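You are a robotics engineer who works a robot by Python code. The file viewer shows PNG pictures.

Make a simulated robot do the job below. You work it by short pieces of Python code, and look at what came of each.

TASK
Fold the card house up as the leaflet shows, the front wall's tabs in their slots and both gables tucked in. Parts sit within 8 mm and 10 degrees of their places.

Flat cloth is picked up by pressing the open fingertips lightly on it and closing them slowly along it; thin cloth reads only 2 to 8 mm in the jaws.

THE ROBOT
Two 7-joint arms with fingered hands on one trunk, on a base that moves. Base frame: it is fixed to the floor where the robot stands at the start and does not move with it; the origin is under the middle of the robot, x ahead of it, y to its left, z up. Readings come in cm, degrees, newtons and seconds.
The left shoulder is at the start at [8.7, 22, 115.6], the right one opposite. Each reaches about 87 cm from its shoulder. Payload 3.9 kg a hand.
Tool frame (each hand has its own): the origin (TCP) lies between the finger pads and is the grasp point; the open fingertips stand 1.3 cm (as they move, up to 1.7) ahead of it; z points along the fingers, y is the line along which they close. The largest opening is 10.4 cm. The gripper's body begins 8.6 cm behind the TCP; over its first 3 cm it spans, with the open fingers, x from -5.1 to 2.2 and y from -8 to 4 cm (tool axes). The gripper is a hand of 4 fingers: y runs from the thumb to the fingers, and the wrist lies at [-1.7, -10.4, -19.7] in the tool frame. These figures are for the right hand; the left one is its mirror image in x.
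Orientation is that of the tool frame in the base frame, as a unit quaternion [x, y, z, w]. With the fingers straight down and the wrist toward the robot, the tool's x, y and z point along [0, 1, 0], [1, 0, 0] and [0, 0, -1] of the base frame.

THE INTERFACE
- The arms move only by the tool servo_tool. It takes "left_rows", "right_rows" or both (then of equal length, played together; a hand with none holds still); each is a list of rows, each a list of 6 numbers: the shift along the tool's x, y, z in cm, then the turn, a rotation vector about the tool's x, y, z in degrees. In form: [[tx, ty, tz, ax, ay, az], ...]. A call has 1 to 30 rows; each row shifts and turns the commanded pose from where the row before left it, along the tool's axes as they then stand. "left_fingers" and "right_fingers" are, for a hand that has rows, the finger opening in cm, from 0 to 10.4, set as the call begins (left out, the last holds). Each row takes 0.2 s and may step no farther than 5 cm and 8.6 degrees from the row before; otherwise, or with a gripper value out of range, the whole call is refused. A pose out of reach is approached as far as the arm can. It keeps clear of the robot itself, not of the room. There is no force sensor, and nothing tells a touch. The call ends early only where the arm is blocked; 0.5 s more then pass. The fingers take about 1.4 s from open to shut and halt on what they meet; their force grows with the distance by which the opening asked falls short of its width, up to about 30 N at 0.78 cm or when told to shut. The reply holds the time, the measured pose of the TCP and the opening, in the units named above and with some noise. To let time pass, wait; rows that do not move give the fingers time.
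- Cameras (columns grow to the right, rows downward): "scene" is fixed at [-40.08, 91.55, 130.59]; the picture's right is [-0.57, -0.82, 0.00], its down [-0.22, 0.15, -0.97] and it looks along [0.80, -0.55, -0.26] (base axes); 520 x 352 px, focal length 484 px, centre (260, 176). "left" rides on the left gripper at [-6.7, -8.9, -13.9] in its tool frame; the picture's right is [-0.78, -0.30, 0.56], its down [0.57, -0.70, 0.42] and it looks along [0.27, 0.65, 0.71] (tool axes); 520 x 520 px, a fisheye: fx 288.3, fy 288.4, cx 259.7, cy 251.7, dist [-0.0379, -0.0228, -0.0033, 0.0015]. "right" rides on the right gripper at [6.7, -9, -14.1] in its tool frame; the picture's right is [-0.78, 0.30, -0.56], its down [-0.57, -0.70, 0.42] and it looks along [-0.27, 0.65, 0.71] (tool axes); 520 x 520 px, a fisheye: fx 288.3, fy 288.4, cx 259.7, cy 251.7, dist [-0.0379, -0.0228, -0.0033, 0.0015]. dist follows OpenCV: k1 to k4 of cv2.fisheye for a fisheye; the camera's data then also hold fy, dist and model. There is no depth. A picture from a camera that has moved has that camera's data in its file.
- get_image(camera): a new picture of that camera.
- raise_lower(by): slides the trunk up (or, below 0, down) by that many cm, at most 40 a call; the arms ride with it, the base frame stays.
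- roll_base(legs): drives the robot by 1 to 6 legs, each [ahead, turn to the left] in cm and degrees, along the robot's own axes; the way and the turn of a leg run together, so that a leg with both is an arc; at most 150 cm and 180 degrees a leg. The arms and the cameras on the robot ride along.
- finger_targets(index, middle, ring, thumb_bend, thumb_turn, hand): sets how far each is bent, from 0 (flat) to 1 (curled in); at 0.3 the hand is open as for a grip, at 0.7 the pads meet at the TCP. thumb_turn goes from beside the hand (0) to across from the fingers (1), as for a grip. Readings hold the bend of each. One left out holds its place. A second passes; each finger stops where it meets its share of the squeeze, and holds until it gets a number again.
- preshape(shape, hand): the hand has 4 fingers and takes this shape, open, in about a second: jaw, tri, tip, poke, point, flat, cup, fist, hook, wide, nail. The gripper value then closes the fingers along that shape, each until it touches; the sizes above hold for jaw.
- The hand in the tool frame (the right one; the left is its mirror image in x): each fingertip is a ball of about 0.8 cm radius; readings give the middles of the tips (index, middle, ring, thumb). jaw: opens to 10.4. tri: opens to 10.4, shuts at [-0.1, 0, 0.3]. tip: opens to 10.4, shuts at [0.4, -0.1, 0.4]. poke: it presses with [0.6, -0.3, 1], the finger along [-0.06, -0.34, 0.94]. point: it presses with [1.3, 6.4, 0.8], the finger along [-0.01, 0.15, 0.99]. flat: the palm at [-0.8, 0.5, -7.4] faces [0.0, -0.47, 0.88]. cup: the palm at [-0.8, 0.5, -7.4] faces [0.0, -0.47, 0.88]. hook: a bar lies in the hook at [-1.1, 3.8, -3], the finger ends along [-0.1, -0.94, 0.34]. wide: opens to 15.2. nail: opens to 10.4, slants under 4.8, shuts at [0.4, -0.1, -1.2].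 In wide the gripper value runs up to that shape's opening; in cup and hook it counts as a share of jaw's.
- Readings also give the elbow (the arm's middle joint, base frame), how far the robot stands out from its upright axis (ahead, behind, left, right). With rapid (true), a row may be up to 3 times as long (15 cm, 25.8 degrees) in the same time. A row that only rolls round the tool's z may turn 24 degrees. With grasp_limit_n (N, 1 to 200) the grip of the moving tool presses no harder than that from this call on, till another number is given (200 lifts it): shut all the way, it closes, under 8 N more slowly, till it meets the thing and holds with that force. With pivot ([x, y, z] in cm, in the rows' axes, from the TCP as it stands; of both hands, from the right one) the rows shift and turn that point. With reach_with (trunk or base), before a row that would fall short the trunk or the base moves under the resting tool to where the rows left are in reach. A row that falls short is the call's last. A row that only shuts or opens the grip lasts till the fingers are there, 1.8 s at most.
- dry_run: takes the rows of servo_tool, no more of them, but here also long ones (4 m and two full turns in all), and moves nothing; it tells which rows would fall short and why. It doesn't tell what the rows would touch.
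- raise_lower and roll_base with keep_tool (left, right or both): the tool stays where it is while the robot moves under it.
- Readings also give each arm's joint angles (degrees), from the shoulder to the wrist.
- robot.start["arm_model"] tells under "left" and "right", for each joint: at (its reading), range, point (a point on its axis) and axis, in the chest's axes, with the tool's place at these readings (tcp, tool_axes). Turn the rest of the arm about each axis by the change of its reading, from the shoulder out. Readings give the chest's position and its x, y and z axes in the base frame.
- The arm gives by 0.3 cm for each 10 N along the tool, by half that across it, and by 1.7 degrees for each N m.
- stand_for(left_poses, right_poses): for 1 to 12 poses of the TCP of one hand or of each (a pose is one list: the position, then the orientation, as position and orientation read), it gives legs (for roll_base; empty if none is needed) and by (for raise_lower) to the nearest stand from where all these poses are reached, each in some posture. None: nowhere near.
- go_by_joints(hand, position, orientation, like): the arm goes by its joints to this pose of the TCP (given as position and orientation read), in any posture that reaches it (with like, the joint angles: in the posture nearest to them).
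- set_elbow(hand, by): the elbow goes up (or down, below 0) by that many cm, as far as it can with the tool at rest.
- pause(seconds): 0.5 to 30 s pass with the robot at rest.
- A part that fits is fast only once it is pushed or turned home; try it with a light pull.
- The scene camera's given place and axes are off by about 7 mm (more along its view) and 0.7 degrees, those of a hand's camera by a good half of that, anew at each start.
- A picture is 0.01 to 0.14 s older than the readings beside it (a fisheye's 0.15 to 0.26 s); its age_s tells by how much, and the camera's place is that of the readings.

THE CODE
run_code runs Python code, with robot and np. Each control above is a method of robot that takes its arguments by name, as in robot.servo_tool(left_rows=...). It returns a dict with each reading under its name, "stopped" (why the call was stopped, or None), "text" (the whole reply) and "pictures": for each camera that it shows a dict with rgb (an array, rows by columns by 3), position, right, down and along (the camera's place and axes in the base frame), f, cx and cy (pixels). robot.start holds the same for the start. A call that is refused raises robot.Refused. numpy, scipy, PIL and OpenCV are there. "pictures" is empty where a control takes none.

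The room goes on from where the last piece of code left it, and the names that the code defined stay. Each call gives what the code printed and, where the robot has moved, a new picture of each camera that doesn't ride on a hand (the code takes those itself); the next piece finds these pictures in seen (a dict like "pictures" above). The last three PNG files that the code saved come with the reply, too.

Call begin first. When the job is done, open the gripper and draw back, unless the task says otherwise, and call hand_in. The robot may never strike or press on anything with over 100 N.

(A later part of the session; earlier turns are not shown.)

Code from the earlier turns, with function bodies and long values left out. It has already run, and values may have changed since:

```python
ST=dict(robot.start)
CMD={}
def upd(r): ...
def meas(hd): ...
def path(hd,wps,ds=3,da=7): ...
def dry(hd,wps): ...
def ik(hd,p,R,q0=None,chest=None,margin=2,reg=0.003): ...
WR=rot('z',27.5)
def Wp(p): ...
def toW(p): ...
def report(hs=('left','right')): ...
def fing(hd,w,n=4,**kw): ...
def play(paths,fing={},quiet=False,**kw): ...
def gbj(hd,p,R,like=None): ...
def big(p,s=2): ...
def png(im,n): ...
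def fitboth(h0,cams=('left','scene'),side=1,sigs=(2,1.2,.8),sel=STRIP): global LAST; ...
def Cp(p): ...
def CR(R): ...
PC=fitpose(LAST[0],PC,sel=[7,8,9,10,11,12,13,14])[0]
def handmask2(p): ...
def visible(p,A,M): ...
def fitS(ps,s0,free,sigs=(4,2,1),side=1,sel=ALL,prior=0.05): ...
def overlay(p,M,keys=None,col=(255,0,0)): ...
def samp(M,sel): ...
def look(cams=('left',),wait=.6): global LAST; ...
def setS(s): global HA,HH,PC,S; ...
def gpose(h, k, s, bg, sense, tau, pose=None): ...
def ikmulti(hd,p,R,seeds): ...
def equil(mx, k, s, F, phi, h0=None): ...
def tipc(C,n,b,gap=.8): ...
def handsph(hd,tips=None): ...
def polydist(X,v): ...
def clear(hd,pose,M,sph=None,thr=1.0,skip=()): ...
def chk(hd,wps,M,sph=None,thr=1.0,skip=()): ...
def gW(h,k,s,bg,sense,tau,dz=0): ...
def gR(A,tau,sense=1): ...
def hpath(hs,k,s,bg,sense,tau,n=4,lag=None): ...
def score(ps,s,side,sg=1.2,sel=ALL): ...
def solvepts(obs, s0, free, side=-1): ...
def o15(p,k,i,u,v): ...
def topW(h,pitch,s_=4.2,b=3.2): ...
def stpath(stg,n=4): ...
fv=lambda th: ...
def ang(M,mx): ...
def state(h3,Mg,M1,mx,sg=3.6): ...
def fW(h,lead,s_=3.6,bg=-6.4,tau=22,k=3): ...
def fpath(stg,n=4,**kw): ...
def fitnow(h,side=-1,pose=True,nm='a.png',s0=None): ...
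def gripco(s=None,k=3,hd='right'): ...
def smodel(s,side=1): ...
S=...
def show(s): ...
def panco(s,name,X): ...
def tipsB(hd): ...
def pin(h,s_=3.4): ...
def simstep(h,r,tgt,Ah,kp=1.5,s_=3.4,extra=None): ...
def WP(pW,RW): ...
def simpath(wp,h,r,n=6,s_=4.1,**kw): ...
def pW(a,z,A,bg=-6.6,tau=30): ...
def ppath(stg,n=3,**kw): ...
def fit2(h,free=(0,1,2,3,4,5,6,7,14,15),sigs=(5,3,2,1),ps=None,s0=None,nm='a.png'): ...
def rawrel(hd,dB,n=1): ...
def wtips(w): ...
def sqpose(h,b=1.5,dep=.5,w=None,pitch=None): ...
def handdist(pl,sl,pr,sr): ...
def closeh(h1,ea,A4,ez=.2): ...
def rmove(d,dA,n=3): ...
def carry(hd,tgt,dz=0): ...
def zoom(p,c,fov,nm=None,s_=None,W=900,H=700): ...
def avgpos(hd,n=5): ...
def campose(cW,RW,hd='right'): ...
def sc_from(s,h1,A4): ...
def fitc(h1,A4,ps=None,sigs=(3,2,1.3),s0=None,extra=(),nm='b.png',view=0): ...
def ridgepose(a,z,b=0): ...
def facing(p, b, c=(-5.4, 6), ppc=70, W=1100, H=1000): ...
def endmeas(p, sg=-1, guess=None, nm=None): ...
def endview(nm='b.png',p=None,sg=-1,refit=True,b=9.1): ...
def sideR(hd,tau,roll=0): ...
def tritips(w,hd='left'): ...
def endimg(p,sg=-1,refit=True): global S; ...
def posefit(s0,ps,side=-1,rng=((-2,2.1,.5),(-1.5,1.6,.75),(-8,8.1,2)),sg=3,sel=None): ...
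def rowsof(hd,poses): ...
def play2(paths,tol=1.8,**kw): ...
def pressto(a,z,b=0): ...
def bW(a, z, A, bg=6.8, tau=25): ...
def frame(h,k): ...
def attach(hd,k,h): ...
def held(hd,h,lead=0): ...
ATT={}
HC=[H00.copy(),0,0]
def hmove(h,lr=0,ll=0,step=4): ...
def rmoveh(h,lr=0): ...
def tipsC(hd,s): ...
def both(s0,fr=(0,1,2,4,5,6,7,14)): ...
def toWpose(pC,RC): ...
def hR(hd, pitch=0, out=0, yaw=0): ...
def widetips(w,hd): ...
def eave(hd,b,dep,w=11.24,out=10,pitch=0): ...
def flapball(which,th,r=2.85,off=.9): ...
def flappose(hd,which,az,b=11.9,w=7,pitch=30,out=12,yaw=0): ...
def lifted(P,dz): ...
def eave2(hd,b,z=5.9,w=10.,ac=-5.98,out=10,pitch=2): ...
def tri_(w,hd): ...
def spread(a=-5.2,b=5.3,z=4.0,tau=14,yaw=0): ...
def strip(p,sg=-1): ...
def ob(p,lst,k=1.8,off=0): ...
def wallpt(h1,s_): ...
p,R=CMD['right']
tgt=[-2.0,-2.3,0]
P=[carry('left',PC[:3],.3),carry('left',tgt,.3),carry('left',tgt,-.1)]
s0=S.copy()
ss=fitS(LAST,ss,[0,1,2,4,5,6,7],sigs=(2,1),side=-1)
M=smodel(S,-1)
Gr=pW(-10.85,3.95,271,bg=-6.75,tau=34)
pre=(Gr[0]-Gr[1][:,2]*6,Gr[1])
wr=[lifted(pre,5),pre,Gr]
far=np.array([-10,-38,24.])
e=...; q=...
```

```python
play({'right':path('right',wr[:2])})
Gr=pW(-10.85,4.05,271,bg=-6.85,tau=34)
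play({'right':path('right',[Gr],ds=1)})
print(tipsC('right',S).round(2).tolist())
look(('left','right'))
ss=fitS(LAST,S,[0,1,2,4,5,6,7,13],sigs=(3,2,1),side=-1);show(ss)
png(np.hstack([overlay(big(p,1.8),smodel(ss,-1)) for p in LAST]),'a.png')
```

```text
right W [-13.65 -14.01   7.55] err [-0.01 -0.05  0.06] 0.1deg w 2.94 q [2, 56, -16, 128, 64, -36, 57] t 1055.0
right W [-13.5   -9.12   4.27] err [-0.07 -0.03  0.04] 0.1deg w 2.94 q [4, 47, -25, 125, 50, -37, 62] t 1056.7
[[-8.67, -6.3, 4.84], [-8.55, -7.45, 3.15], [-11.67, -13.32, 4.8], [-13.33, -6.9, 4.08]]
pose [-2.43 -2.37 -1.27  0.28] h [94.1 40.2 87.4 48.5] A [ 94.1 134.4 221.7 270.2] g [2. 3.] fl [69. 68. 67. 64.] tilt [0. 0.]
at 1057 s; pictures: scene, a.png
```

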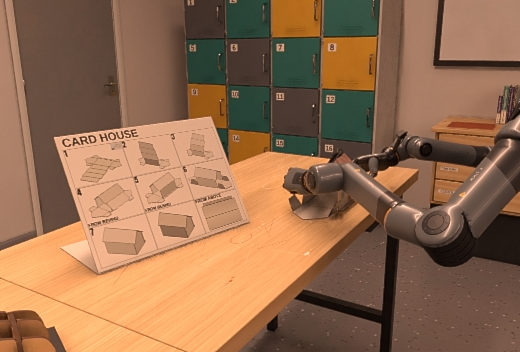

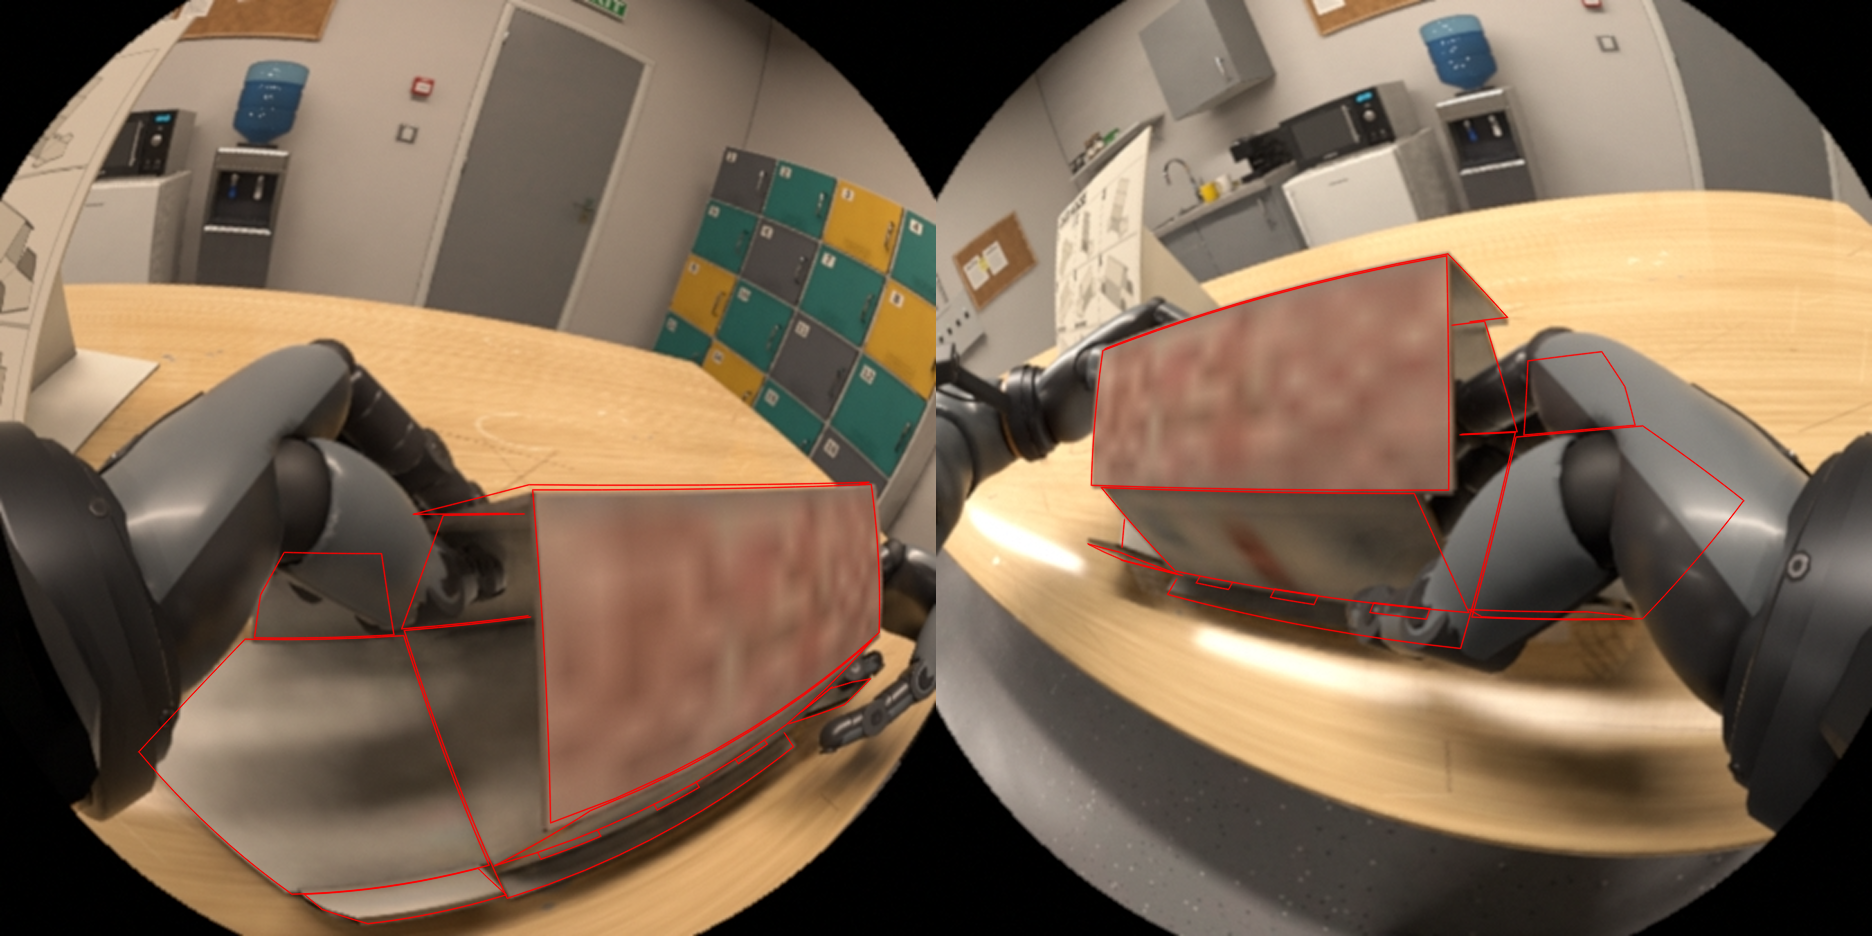

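```python
ss[:3]=[-2.4,-2.35,-1.4];h0=closeh(97.5,-10.82,270.5,.03);ss[4:8]=np.cumsum(h0);setS(ss)
fing('right',0,7,grasp_limit_n=30);report()
attach('left',0,h0);attach('right',3,h0);HC[:]=[h0,0,0]
print(ATT['left'][1].round(2),ATT['right'][1].round(2))
hmove(h0,0,7,step=2.5)
p,R=CMD['left'];play({'left':path('left',[(p+[0,0,-.1],R)])})
for i in range(3):
    rmove([0,0,.4],0)
look(('left','right'))
s0=S.copy();s0[4:8]=np.cumsum(closeh(97,-10.82,270.5,1.1))
sL,sR,s=both(s0)
```

```text
pose [-2.4  -2.35 -1.4   0.28] h [97.5 37.  90.2 45.9] A [ 97.5 134.5 224.6 270.5] g [2. 3.] fl [69. 68. 67. 64.] tilt [0. 0.]
left W [-2.61  4.69  5.39] err [-0.14 -0.01  0.2 ] 0.3deg w 0.01 q [24, 41, -33, 105, 50, -30, 57] t 1060.0
right W [-13.54  -9.12   4.29] err [-0.11 -0.03  0.06] 0.3deg w 0.0 q [4, 47, -25, 125, 50, -37, 62] t 1060.0
[ 5.    7.05 -0.26] [ 2.96 -7.01 -0.  ]
left W [-2.62  4.73  5.38] err [-0.13  0.02  0.19] 0.2deg w 0.01 q [21, 40, -33, 105, 46, -24, 54] t 1061.1
right W [-13.54  -9.11   4.26] err [-0.11 -0.02  0.03] 0.3deg w 0.0 q [4, 47, -25, 125, 50, -37, 62] t 1061.1
left W [-2.62  4.73  5.37] err [-0.13  0.02  0.28] 0.2deg w 0.01 q [21, 40, -33, 105, 46, -24, 54] t 1061.5
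right W [-13.47  -9.09   4.55] err [-0.04  0.   -0.08] 0.1deg w 0.0 q [4, 47, -24, 125, 50, -37, 62] t 1062.2
right W [-13.53  -9.     4.98] err [-0.11  0.09 -0.05] 0.2deg w 0.0 q [4, 47, -24, 126, 50, -38, 62] t 1062.7
right W [-13.34  -9.05   5.42] err [ 0.09  0.03 -0.01] 0.2deg w 0.0 q [5, 48, -24, 126, 50, -38, 63] t 1063.4
pose [-3.73 -2.76 -4.85  0.28] h [91.4 47.6 92.3 54.4] A [ 91.4 139.  231.3 285.7] g [2. 3.] fl [69. 68. 67. 64.] tilt [8.3 0. ]
    [[0.15, 0.17], [-0.02, 7.14], [-5.44, 11.84], [-9.92, 6.24], [-8.06, -0.34]]
pose [-4.25 -2.25 -1.96  0.28] h [86.1 45.  87.6 54.4] A [ 86.1 131.1 218.6 273. ] g [2. 3.] fl [69. 68. 67. 64.] tilt [7.6 0. ]
    [[0.15, 0.17], [0.62, 7.12], [-4.09, 12.53], [-9.69, 8.05], [-9.33, 1.22]]
pose [-2.25 -2.17 -0.83  0.28] h [93.4 40.  81.5 55.9] A [ 93.4 133.4 215.  270.8] g [2. 3.] fl [69. 68. 67. 64.] tilt [3. 0.]
    [[0.15, 0.17], [-0.27, 7.13], [-5.19, 12.34], [-11.07, 8.23], [-10.97, 1.39]]
at 1064 s; pictures: scene, a.png
```

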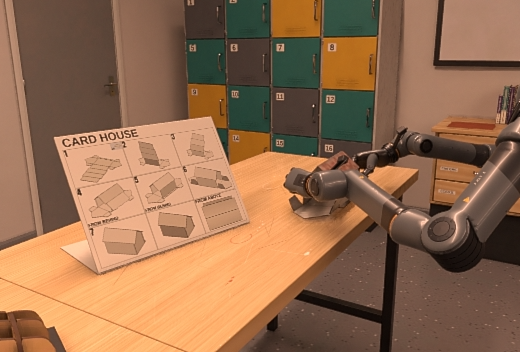

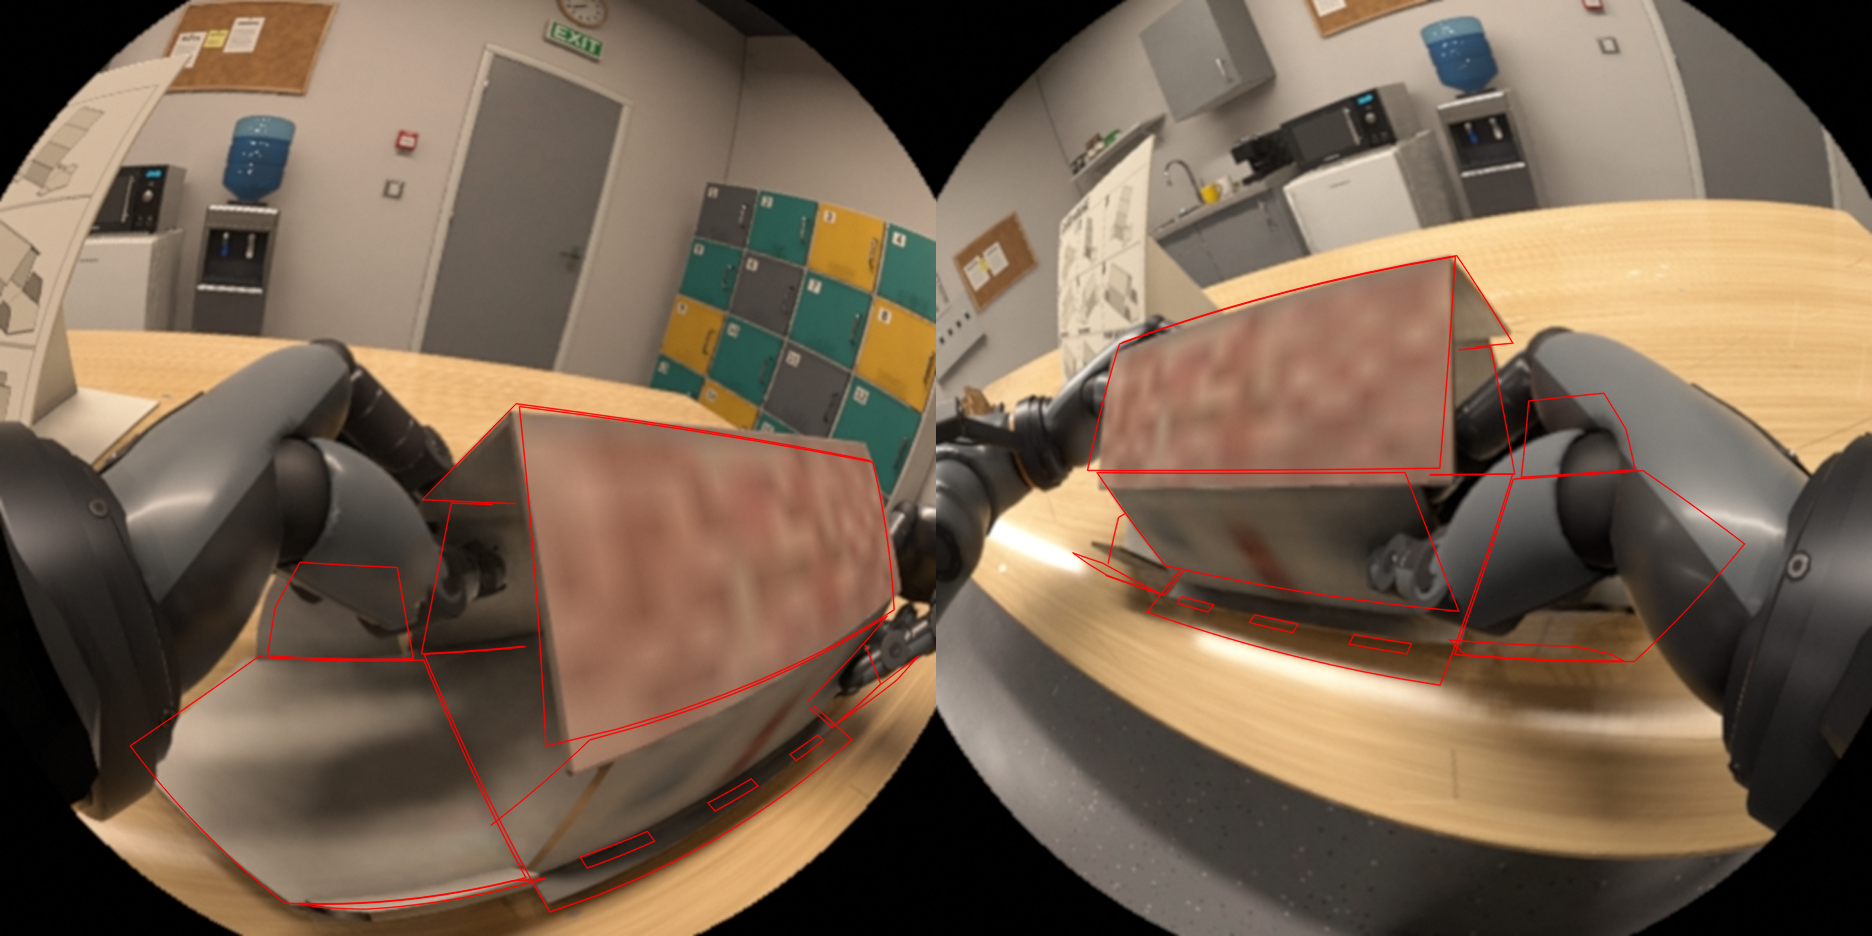

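```python
pz=CMD['left'][0][2]
def lefttwist(lead,dz=-.1,h=None):
    P=held('left',h0 if h is None else h,lead);play2({'left':path('left',[(P[0]+[0,0,dz],P[1])],ds=.5,da=2.5)});report()
lefttwist(14)
look(('left','right'))
png(np.hstack([big(p,1.8)['rgb'] for p in LAST]),'a.png')
```

```text
left W [-2.58  4.77  5.36] err [-0.07  0.07  0.28] 0.7deg w 0.01 q [19, 39, -33, 104, 44, -17, 50] t 1064.9
right W [-13.37  -9.05   5.42] err [ 0.06  0.04 -0.01] 0.2deg w 0.0 q [5, 48, -24, 126, 50, -38, 63] t 1064.9
at 1065 s; pictures: scene, a.png
```

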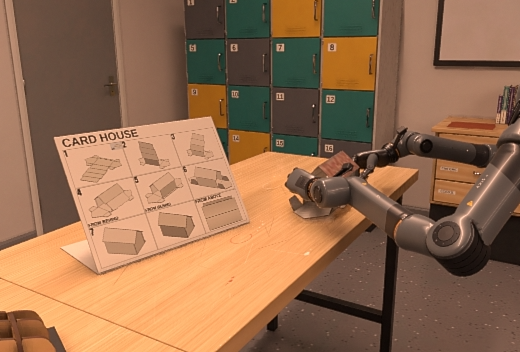

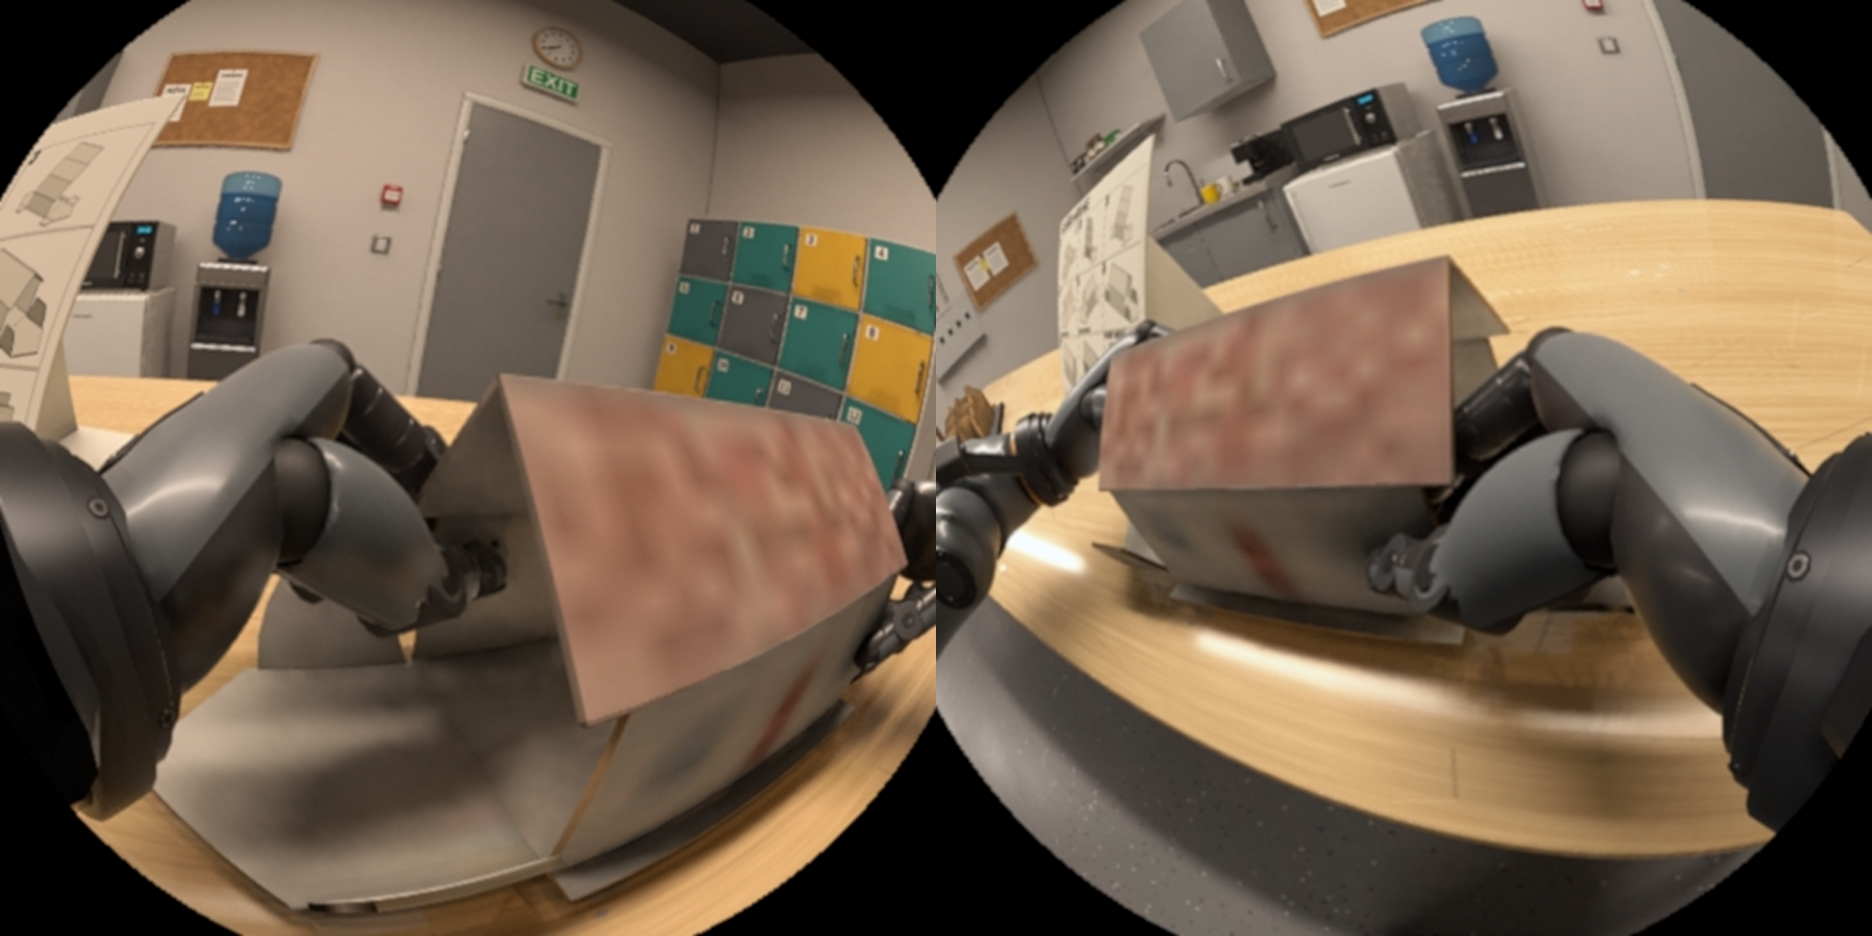

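```python
lefttwist(5,0)
play2({'right':path('right',[held('right',h0,0)],ds=.4,da=3)})
HC[:]=[h0,0,5]
hn=closeh(90,-10.82,270.5,.03)
hmove(h0,0,0,step=2.5)
E0={hd:np.array(toW(meas(hd)[0]))-np.array(toW(CMD[hd][0])) for hd in ('left','right')}
hmove(hn,8,-8,step=2)
look(('left','right'))
s0=S.copy();s0[4:8]=np.cumsum(closeh(95,-10.82,270.5,.03))
sL,sR,s=both(s0,fr=(0,1,2,4,5,6,7))
```

```text
left W [-2.5   4.75  5.46] err [-0.01  0.05  0.27] 0.2deg w 0.01 q [21, 40, -33, 105, 47, -26, 54] t 1066.6
right W [-13.35  -9.08   5.47] err [0.08 0.01 0.04] 0.1deg w 0.0 q [5, 48, -24, 126, 50, -38, 63] t 1066.6
left W [-2.55  4.76  5.32] err [-0.08  0.06  0.13] 0.3deg w 0.01 q [23, 40, -33, 105, 50, -30, 57] t 1068.1
right W [-13.48  -8.99   4.39] err [-0.06  0.1   0.16] 0.3deg w 0.0 q [4, 47, -25, 125, 50, -37, 62] t 1068.1
left W [-2.04  4.6   5.45] err [-0.26 -0.08  0.25] 0.4deg w 0.01 q [30, 41, -33, 101, 60, -44, 62] t 1069.9
right W [-13.42  -8.97   4.38] err [0.04 0.12 0.15] 0.4deg w 0.0 q [2, 46, -25, 125, 47, -30, 56] t 1069.9
pose [-2.21 -2.26 -2.37  0.28] h [96.4 37.4 88.7 50.4] A [ 96.4 133.8 222.5 272.9] g [2. 3.] fl [69. 68. 67. 64.] tilt [0. 0.]
    [[0.15, 0.17], [-0.63, 7.1], [-5.6, 12.27], [-10.88, 7.43], [-10.53, 0.59]]
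pose [-3.25 -2.34 -1.82  0.28] h [83.3 50.3 84.7 53. ] A [ 83.3 133.6 218.3 271.3] g [2. 3.] fl [69. 68. 67. 64.] tilt [0. 0.]
    [[0.15, 0.17], [0.96, 7.09], [-3.99, 12.28], [-9.62, 7.84], [-9.46, 1.0]]
pose [-2.33 -2.47 -0.69  0.28] h [95.7 38.  88.8 54.8] A [ 95.7 133.6 222.5 277.2] g [2. 3.] fl [69. 68. 67. 64.] tilt [0. 0.]
    [[0.15, 0.17], [-0.54, 7.11], [-5.48, 12.3], [-10.77, 7.46], [-9.92, 0.67]]
at 1070 s; pictures: scene, a.png
```

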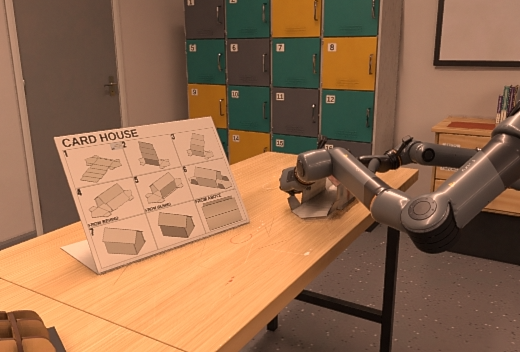

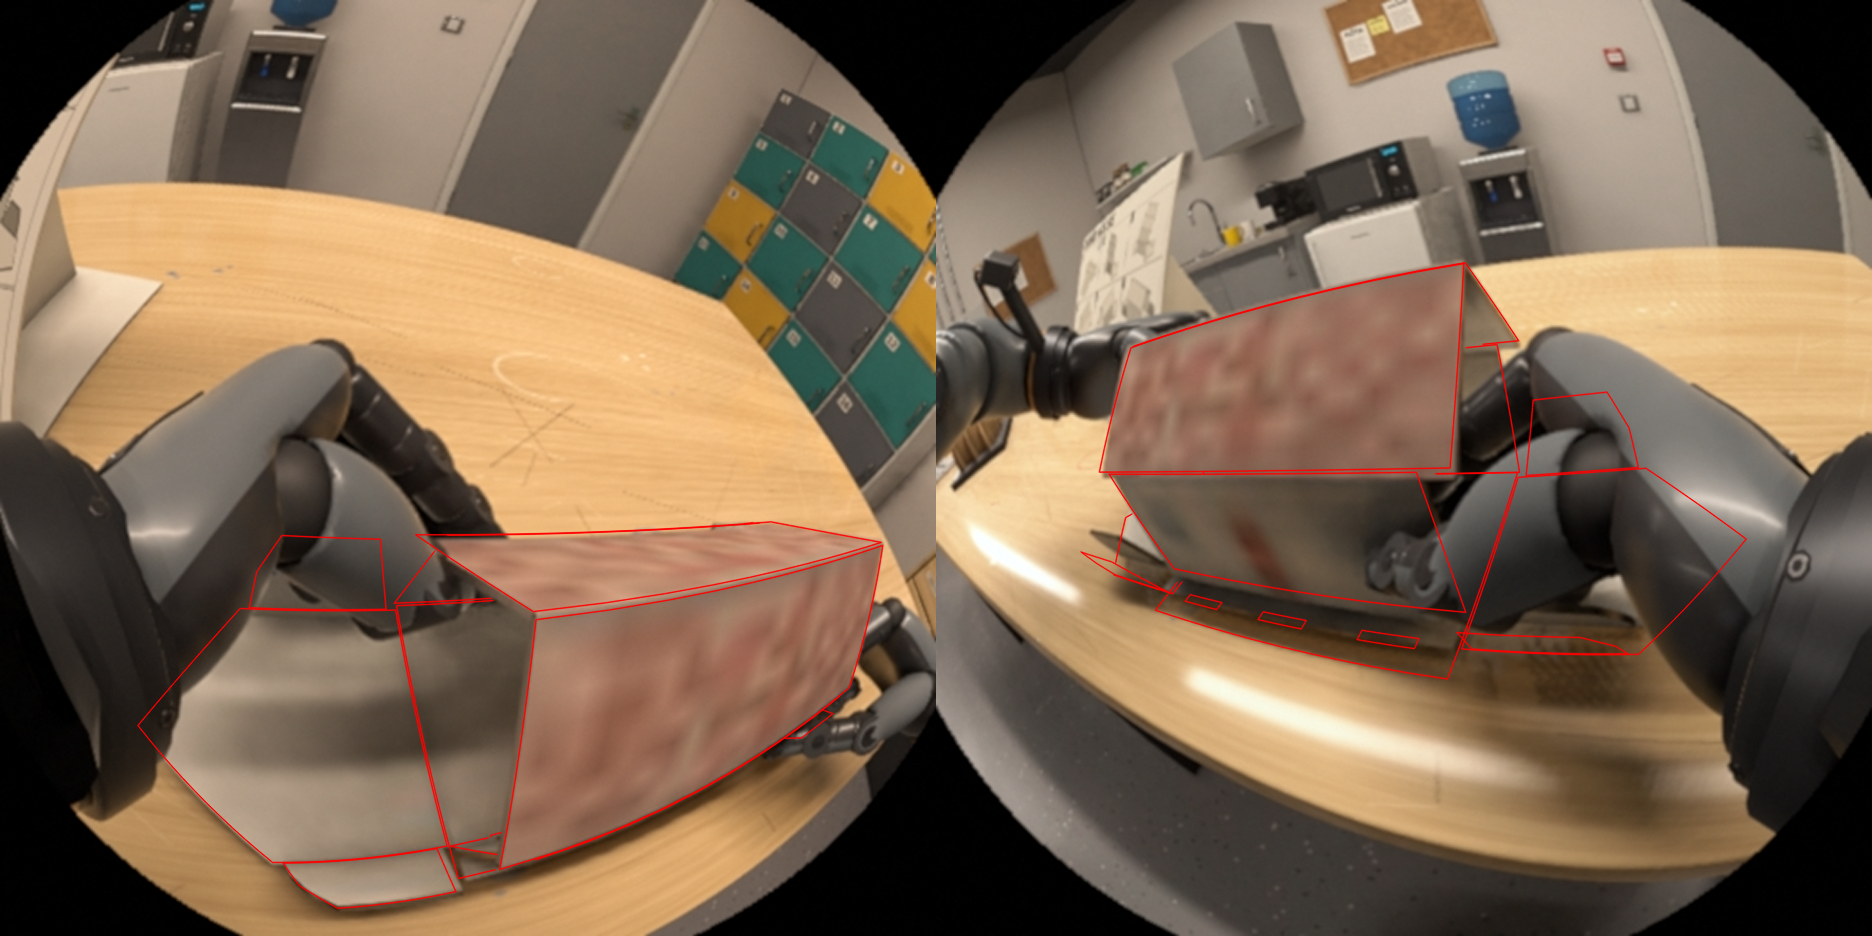

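```python
def errs(): return {hd:np.round(np.array(toW(meas(hd)[0]))-np.array(toW(CMD[hd][0])),2) for hd in ('left','right')}
def pull(d,db=0):
    ax=WR@CR(np.eye(3));P={}
    for hd,sg in (('left',1),('right',-1)):
        p,R=CMD[hd];P[hd]=[(p+ax@np.array([sg*d/2,sg*db/2,0])*u,R) for u in (.33,.66,1,1)]
    play2(P,tol=1.2)
ims=[]
for i in range(3):
    pull(.3,.15);look(('left','right'),wait=.5)
    print(errs(),np.round(np.array(toW(meas('left')[0]))-toW(meas('right')[0]),2),np.round(ST['left_fingertips'],1)[[0,3]].tolist(),np.round(ST['right_fingertips'],1)[[0,3]].tolist())
    ims.append(big(LAST[0],1.25)['rgb'])
png(np.hstack(ims),'b.png')
sL=fitS([LAST[0]],sL,[0,1,2,4,5,6,7],sigs=(3,2,1),side=-1);show(sL)
```

```text
{'left': array([-0.38, -0.26,  0.12]), 'right': array([-0.02,  0.2 ,  0.06])} [11.62 13.46  1.03] [[-0.7, 0.2, 0.3], [0.1, -1.1, 0.4]] [[0.8, 0.8, 0.4], [0.1, -0.6, 0.2]]
{'left': array([-0.36, -0.26,  0.12]), 'right': array([0.09, 0.17, 0.24])} [11.83 13.63  0.85] [[-0.7, 0.2, 0.3], [0.1, -1.1, 0.4]] [[0.8, 0.8, 0.4], [0.1, -0.6, 0.2]]
{'left': array([-0.46, -0.43,  0.05]), 'right': array([0.08, 0.26, 0.17])} [12.04 13.52  0.85] [[-0.8, 0.0, 0.3], [0.0, -1.2, 0.3]] [[0.8, 0.9, 0.4], [0.1, -0.6, 0.2]]
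pose [-2.18 -2.49 -3.14  0.28] h [96.9 36.1 83.8 59.3] A [ 96.9 133.1 216.8 276.2] g [2. 3.] fl [69. 68. 67. 64.] tilt [0. 0.]
at 1075 s; pictures: scene, b.png
```

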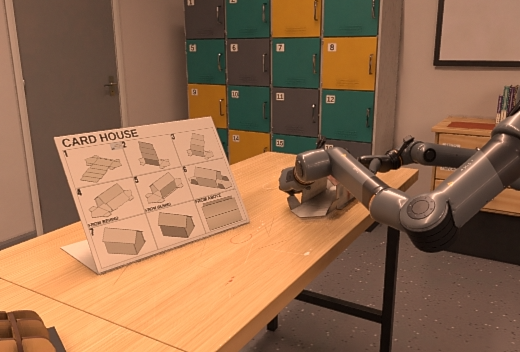

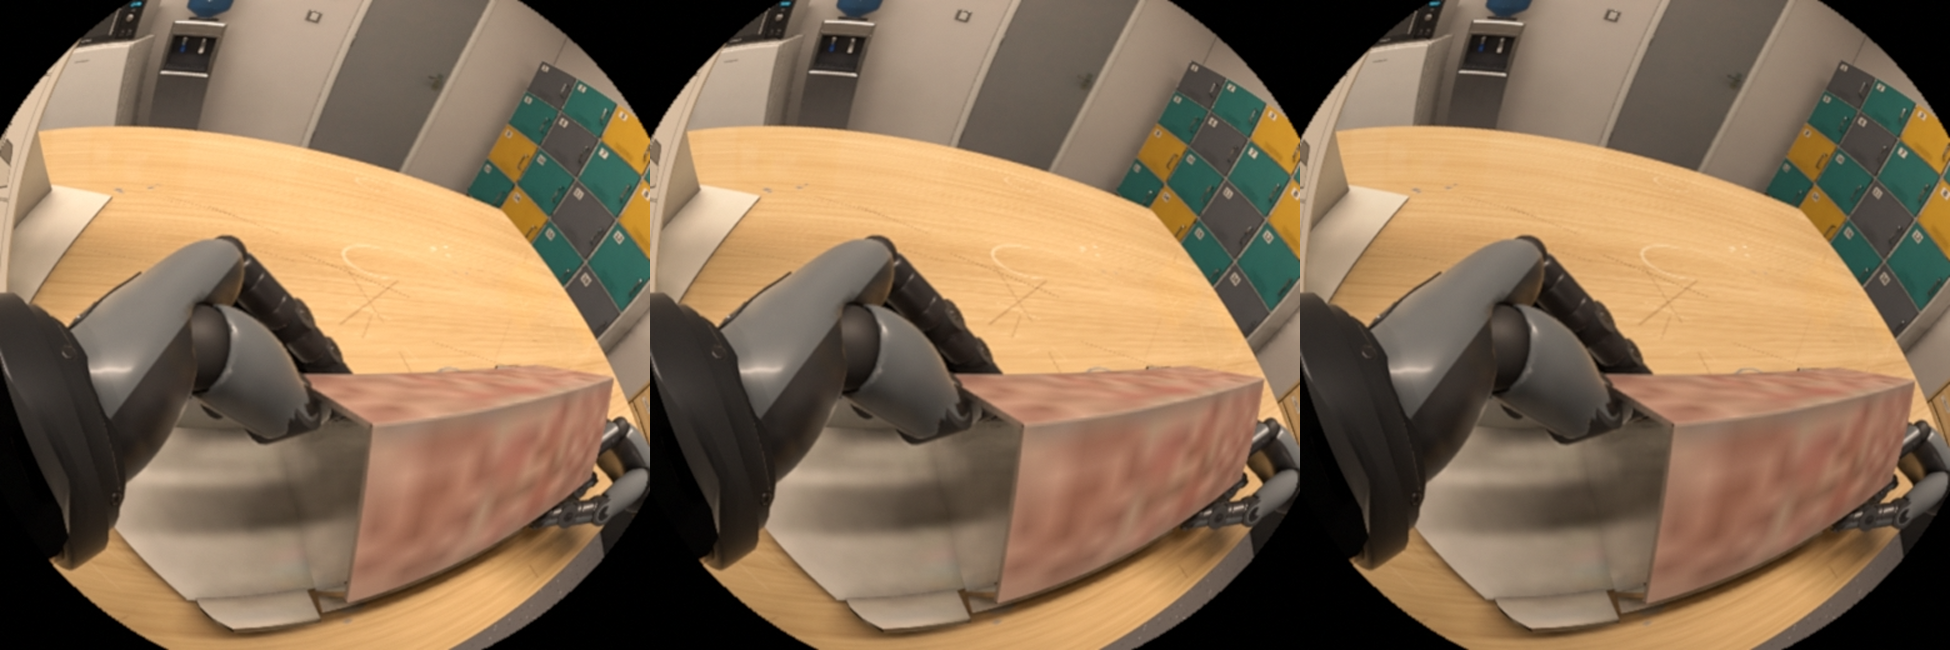

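```python
play2({hd:path(hd,[held(hd,hn,l)],ds=.2,da=2) [-1:]*3 for hd,l in (('left',-8),('right',8))},tol=1.5)
hmove(h0,0,0,step=2.5)
lefttwist(12,-.55)
for i in range(4):
    rmove([0,0,.4],0)
print(errs())
look(('left','right'))
png(np.hstack([big(p,1.8)['rgb'] for p in LAST]),'a.png')
```

```text
left W [-2.54  4.77  5.23] err [-0.08  0.07  0.04] 0.4deg w 0.01 q [24, 41, -33, 105, 51, -30, 57] t 1077.0
right W [-13.51  -9.13   4.31] err [-0.09 -0.04  0.08] 0.3deg w 0.0 q [4, 47, -24, 125, 51, -37, 61] t 1077.0
left W [-2.66  4.61  5.12] err [-0.16 -0.09  0.49] 0.2deg w 0.01 q [19, 38, -33, 104, 44, -19, 51] t 1078.4
right W [-13.45  -8.99   4.36] err [-0.02  0.1   0.13] 0.3deg w 0.0 q [4, 47, -24, 125, 51, -37, 61] t 1078.4
right W [-13.58  -9.06   4.67] err [-0.15  0.03  0.04] 0.4deg w 0.0 q [5, 48, -24, 125, 51, -37, 62] t 1079.1
right W [-13.51  -9.03   4.96] err [-0.08  0.06 -0.07] 0.3deg w 0.0 q [5, 48, -24, 126, 51, -38, 62] t 1079.6
right W [-13.56  -9.2    5.51] err [-0.13 -0.11  0.08] 0.3deg w 0.0 q [5, 48, -24, 126, 51, -38, 62] t 1080.2
right W [-13.51  -8.98   5.75] err [-0.08  0.11 -0.08] 0.3deg w 0.0 q [5, 48, -23, 126, 51, -39, 63] t 1080.8
{'left': array([-0.05,  0.05,  0.58]), 'right': array([-0.08,  0.11, -0.08])}
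at 1081 s; pictures: scene, a.png
```

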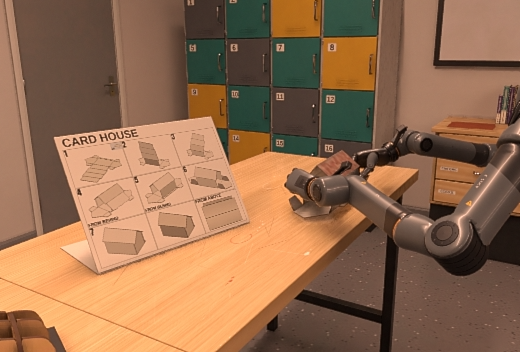

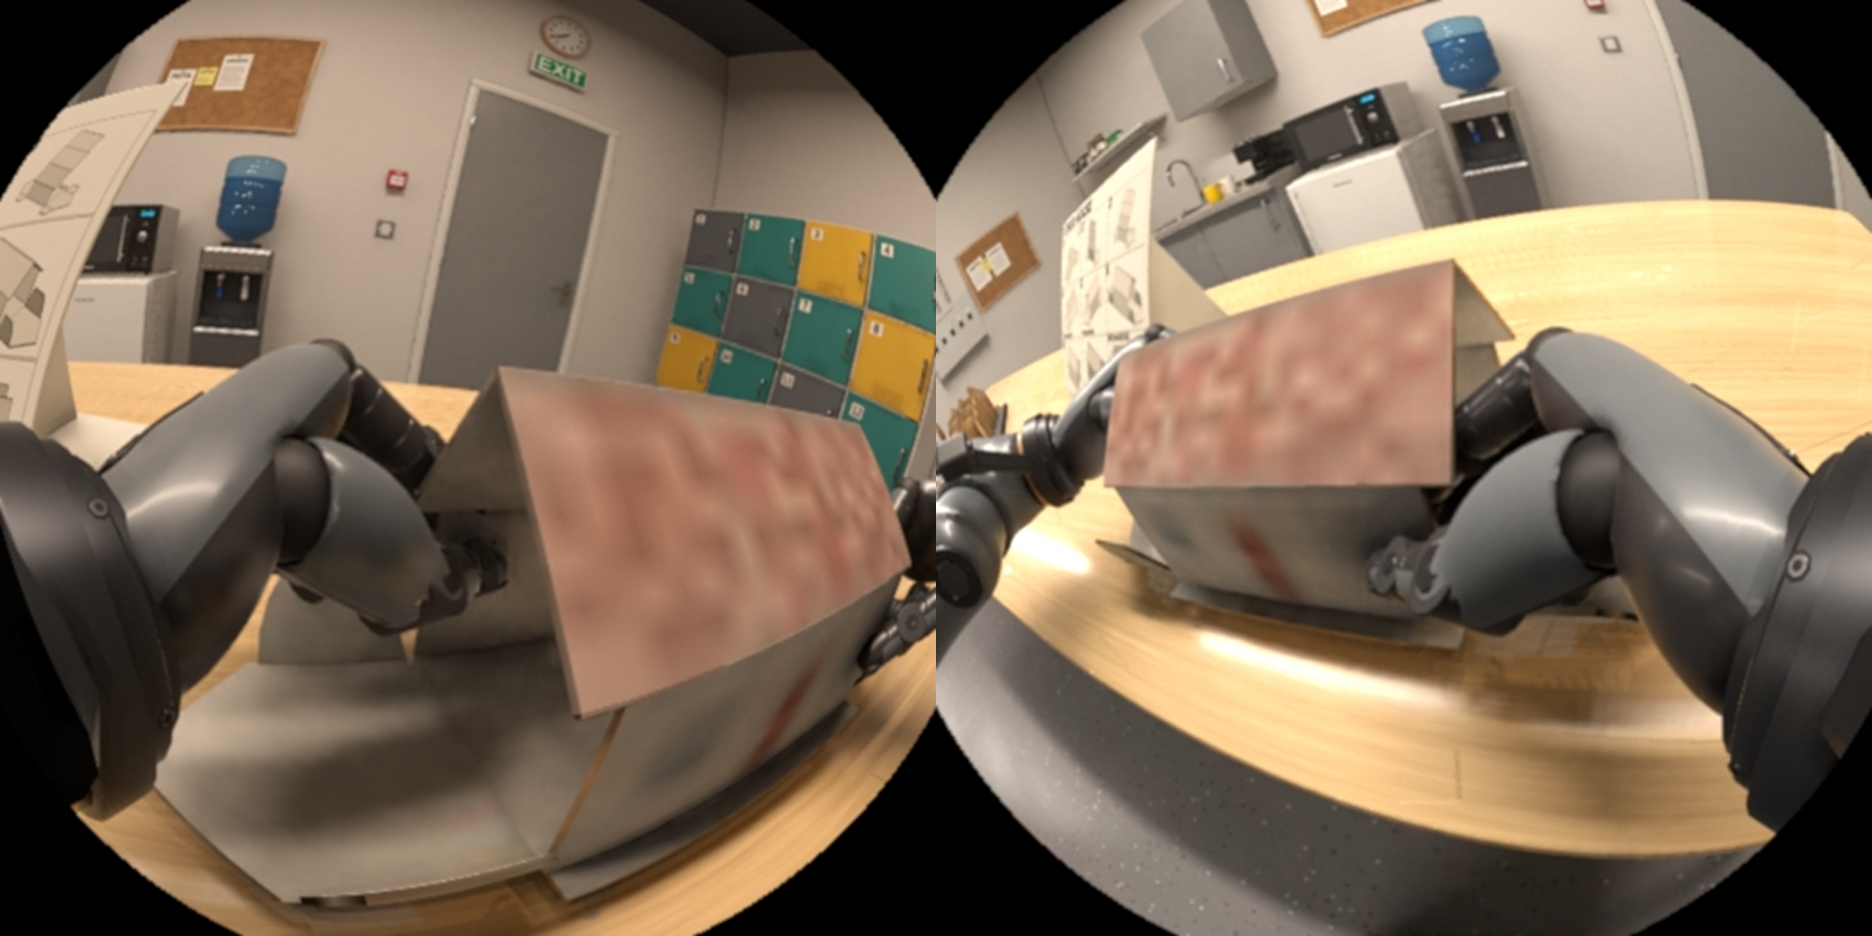

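```python
play2({'right':path('right',[held('right',h0,0)],ds=.4,da=3)})
lefttwist(0,-.1)
fing('left',3,5)
p,R=CMD['left']
play({'left':path('left',[(p-R[:,2]*5.5+[0,0,.3],R),(p-R[:,2]*7+[0,0,5],R)],ds=1.5)})
upd(robot.preshape(shape='poke',hand='left'));print(np.round(ST['left_fingertips'],2).tolist())
look(('left','right'))
ss=fitS(LAST,S,[0,1,2],sigs=(4,3,2,1),side=-1);show(ss)
png(np.hstack([overlay(big(p,1.8),smodel(ss,-1)) for p in LAST]),'a.png')
def poke(hd,c,pitch=42,out=15,yaw=0):
    T=np.array(ST[hd+'_fingertips']);R=hR(hd,pitch,out,yaw);return toWpose(np.array(c,float)-R@T[0],R)
Sk=S.copy();setS(ss);M=smodel(S,-1);sph=handsph('left')
for pitch in (36,42,48):
    P=poke('left',[-11.85,1,1.0],pitch);print(pitch,clear('left',P,M,sph,thr=1.2),handdist(P,sph,CMD['right'],handsph('right')),ik('left',*P))
```

```text
left W [-2.61  4.64  5.49] err [-0.14 -0.06  0.4 ] 0.4deg w 0.01 q [23, 40, -33, 105, 49, -30, 57] t 1084.0
right W [-13.52  -9.17   4.36] err [-0.1  -0.08  0.13] 0.4deg w 0.0 q [4, 47, -24, 125, 51, -37, 61] t 1084.0
left W [-3.24 10.49 14.07] err [-0.09  0.06  0.01] 0.1deg w 3.0 q [25, 54, -25, 114, 64, -35, 58] t 1088.2
[[-0.71, 0.22, 0.41], [1.11, -0.27, -3.98], [3.01, -0.65, -5.1], [-1.51, 0.04, -3.54]]
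pose [-2.28 -2.53 -1.76  0.28] h [97.5 37.  90.2 45.9] A [ 97.5 134.5 224.6 270.5] g [2. 3.] fl [69. 68. 67. 64.] tilt [0. 0.]
pose [-2.28 -2.53 -1.76  0.28] h [97.5 37.  90.2 45.9] A [ 97.5 134.5 224.6 270.5] g [2. 3.] fl [69. 68. 67. 64.] tilt [0. 0.]
36 {'index-roof2': 1.1, 'middle-roof2': 0.2, 'ring-roof2': 1.0, 'index-front': 0.2, 'indextip-front': 0.1, 'middle-front': -0.9, 'ring-front': -0.2, 'indextip-floor': -0.1, 'indextip-table': 0.3} (np.float64(6.4), 'index', 'indextip') (array([ 13.14,  29.7 , -58.94, 114.42, -43.26, -63.18,  92.38]), 0.005540350868530951)
42 {'middle-roof2': 0.6, 'index-front': 0.4, 'indextip-front': 0.1, 'middle-front': -0.3, 'ring-front': 0.4, 'indextip-floor': -0.1, 'indextip-table': 0.3, 'thumb-table': 0.7} (np.float64(6.4), 'index', 'thumbtip') (array([ 14.62,  31.24, -62.3 , 111.47, -51.75, -64.09, 100.99]), 0.005946963089888808)
48 {'middle-roof2': 0.9, 'index-front': 0.6, 'indextip-front': 0.1, 'middle-front': 0.2, 'ring-front': 0.9, 'indextip-floor': -0.1, 'wrist-table': 0.9, 'flange-table': 1.2, 'indextip-table': 0.3, 'thumb-table': 0.1} (np.float64(6.5), 'index', 'thumbtip') (array([ 17.81,  32.82, -66.8 , 108.16, -58.55, -67.55, 109.58]), 0.006107216458288402)
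at 1090 s; pictures: scene, a.png
```

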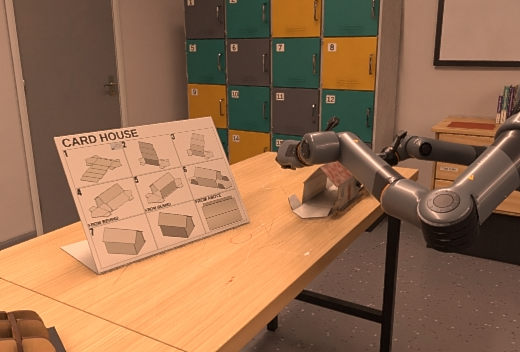

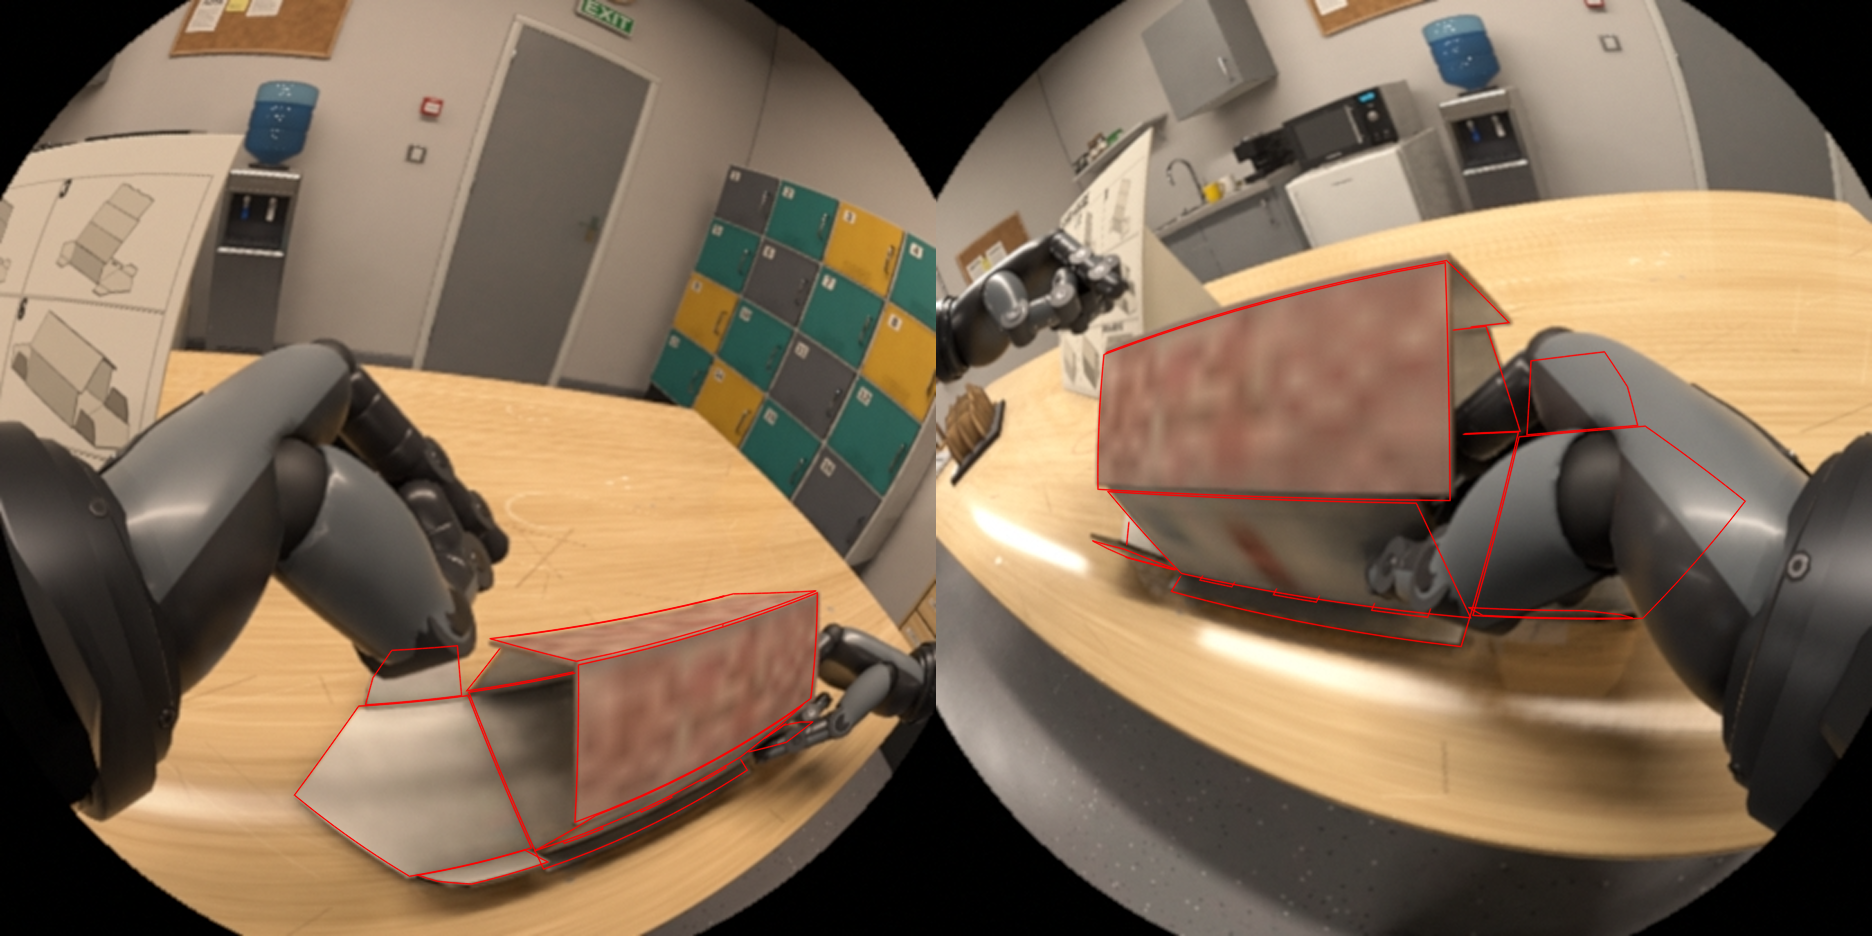

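```python
upd(robot.preshape(shape='point',hand='left'));print(np.round(ST['left_fingertips'],2).tolist())
sph=handsph('left')
for pitch in (5,10,16):
    P=poke('left',[-11.85,1,1.0],pitch,12);print(pitch,clear('left',P,M,sph,thr=1.2),handdist(P,sph,CMD['right'],handsph('right')),ik('left',*P))
P=poke('left',[-11.9,1,1.6],10,12)
wl=[(Wp([-14,9,15]),CMD['left'][1]),poke('left',[-15,3,12],10,12),poke('left',[-13.2,1,5],10,12),P]
chk('left',wl,M,sph);print(min(handdist(ps,sph,CMD['right'],handsph('right')) for ps in path('left',wl)));dry('left',wl)
```

```text
[[-1.19, 5.94, 0.15], [1.12, -0.72, -5.02], [3.01, -1.02, -5.75], [-1.94, 3.19, -2.77]]
5 {'index-front': -0.2, 'indextip-front': 0.1, 'indextip-floor': -0.1, 'indextip-table': 0.3} (np.float64(6.5), 'index', 'indextip') (array([ 26.05,  38.66, -59.79, 130.16,   3.68, -82.72,  80.59]), 0.003878380777011805)
10 {'index-front': -0.0, 'indextip-front': 0.1, 'indextip-floor': -0.1, 'indextip-table': 0.3} (np.float64(6.5), 'index', 'indextip') (array([ 21.64,  36.58, -60.62, 128.99,  -6.21, -80.44,  80.22]), 0.0041222374051337034)
16 {'index-front': 0.2, 'indextip-front': 0.1, 'indextip-floor': -0.1, 'indextip-table': 0.3} (np.float64(6.6), 'index', 'indextip') (array([ 16.49,  34.19, -61.32, 126.75, -17.76, -76.65,  80.43]), 0.004400801598508327)
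clear {'index-front': 0.0, 'indextip-front': 0.1, 'indextip-floor': 0.5, 'indextip-table': 0.9} ikerr 0.02 [  1.  12. -46. 126. -19. -79.  51.]
(np.float64(6.3), 'indextip', 'thumbtip')
every row is in reach
left fingertips at the last pose, as now bent (base frame): [[56.2, -5.3, 86.6], [48.1, -5.8, 90.0], [46.8, -4.2, 90.2], [53.4, -7.0, 89.1]]
at 1092 s; pictures: scene
```

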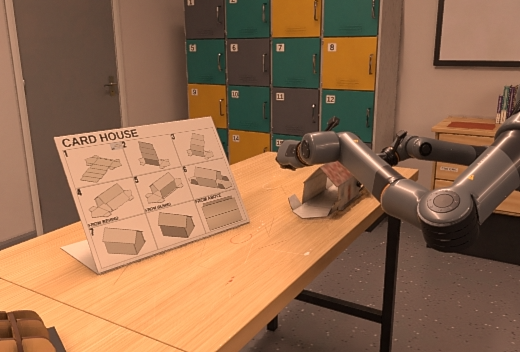

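```python
wl=[(Wp([-14,9,15]),CMD['left'][1]),poke('left',[-15,3,12],20,12),poke('left',[-13.2,1,5],20,12),poke('left',[-12.05,1,1.7],20,12)]
chk('left',wl,M,sph)
play({'left':path('left',wl[:3])});play({'left':path('left',wl[3:],ds=1)})
print(tipsC('left',S).round(2).tolist())
look(('left','right'))
png(np.hstack([zoom(LAST[0],[-11.8,1,1],40,W=950,H=800),zoom(LAST[1],[-11.8,1,1],40,W=950,H=800)]),'a.png')
```

```text
clear {'indextip-front': 0.3, 'index-front': 0.5, 'indextip-floor': 0.6, 'indextip-table': 1.0} ikerr 0.03 [ -9.   7. -47. 123. -35. -63.  52.]
left W [-21.18   0.03   2.95] err [-0.12  0.22  0.05] 0.3deg w 0.0 q [-1, 16, -52, 130, -31, -74, 58] t 1095.6
left W [-19.91  -0.13  -0.37] err [-0.01  0.09  0.03] 0.4deg w 0.0 q [-2, 17, -51, 124, -32, -68, 61] t 1096.9
[[-12.07, 1.04, 1.58], [-20.24, 3.95, 4.39], [-20.73, 5.93, 4.3], [-15.81, 0.76, 3.42]]
at 1097 s; pictures: scene, a.png
```

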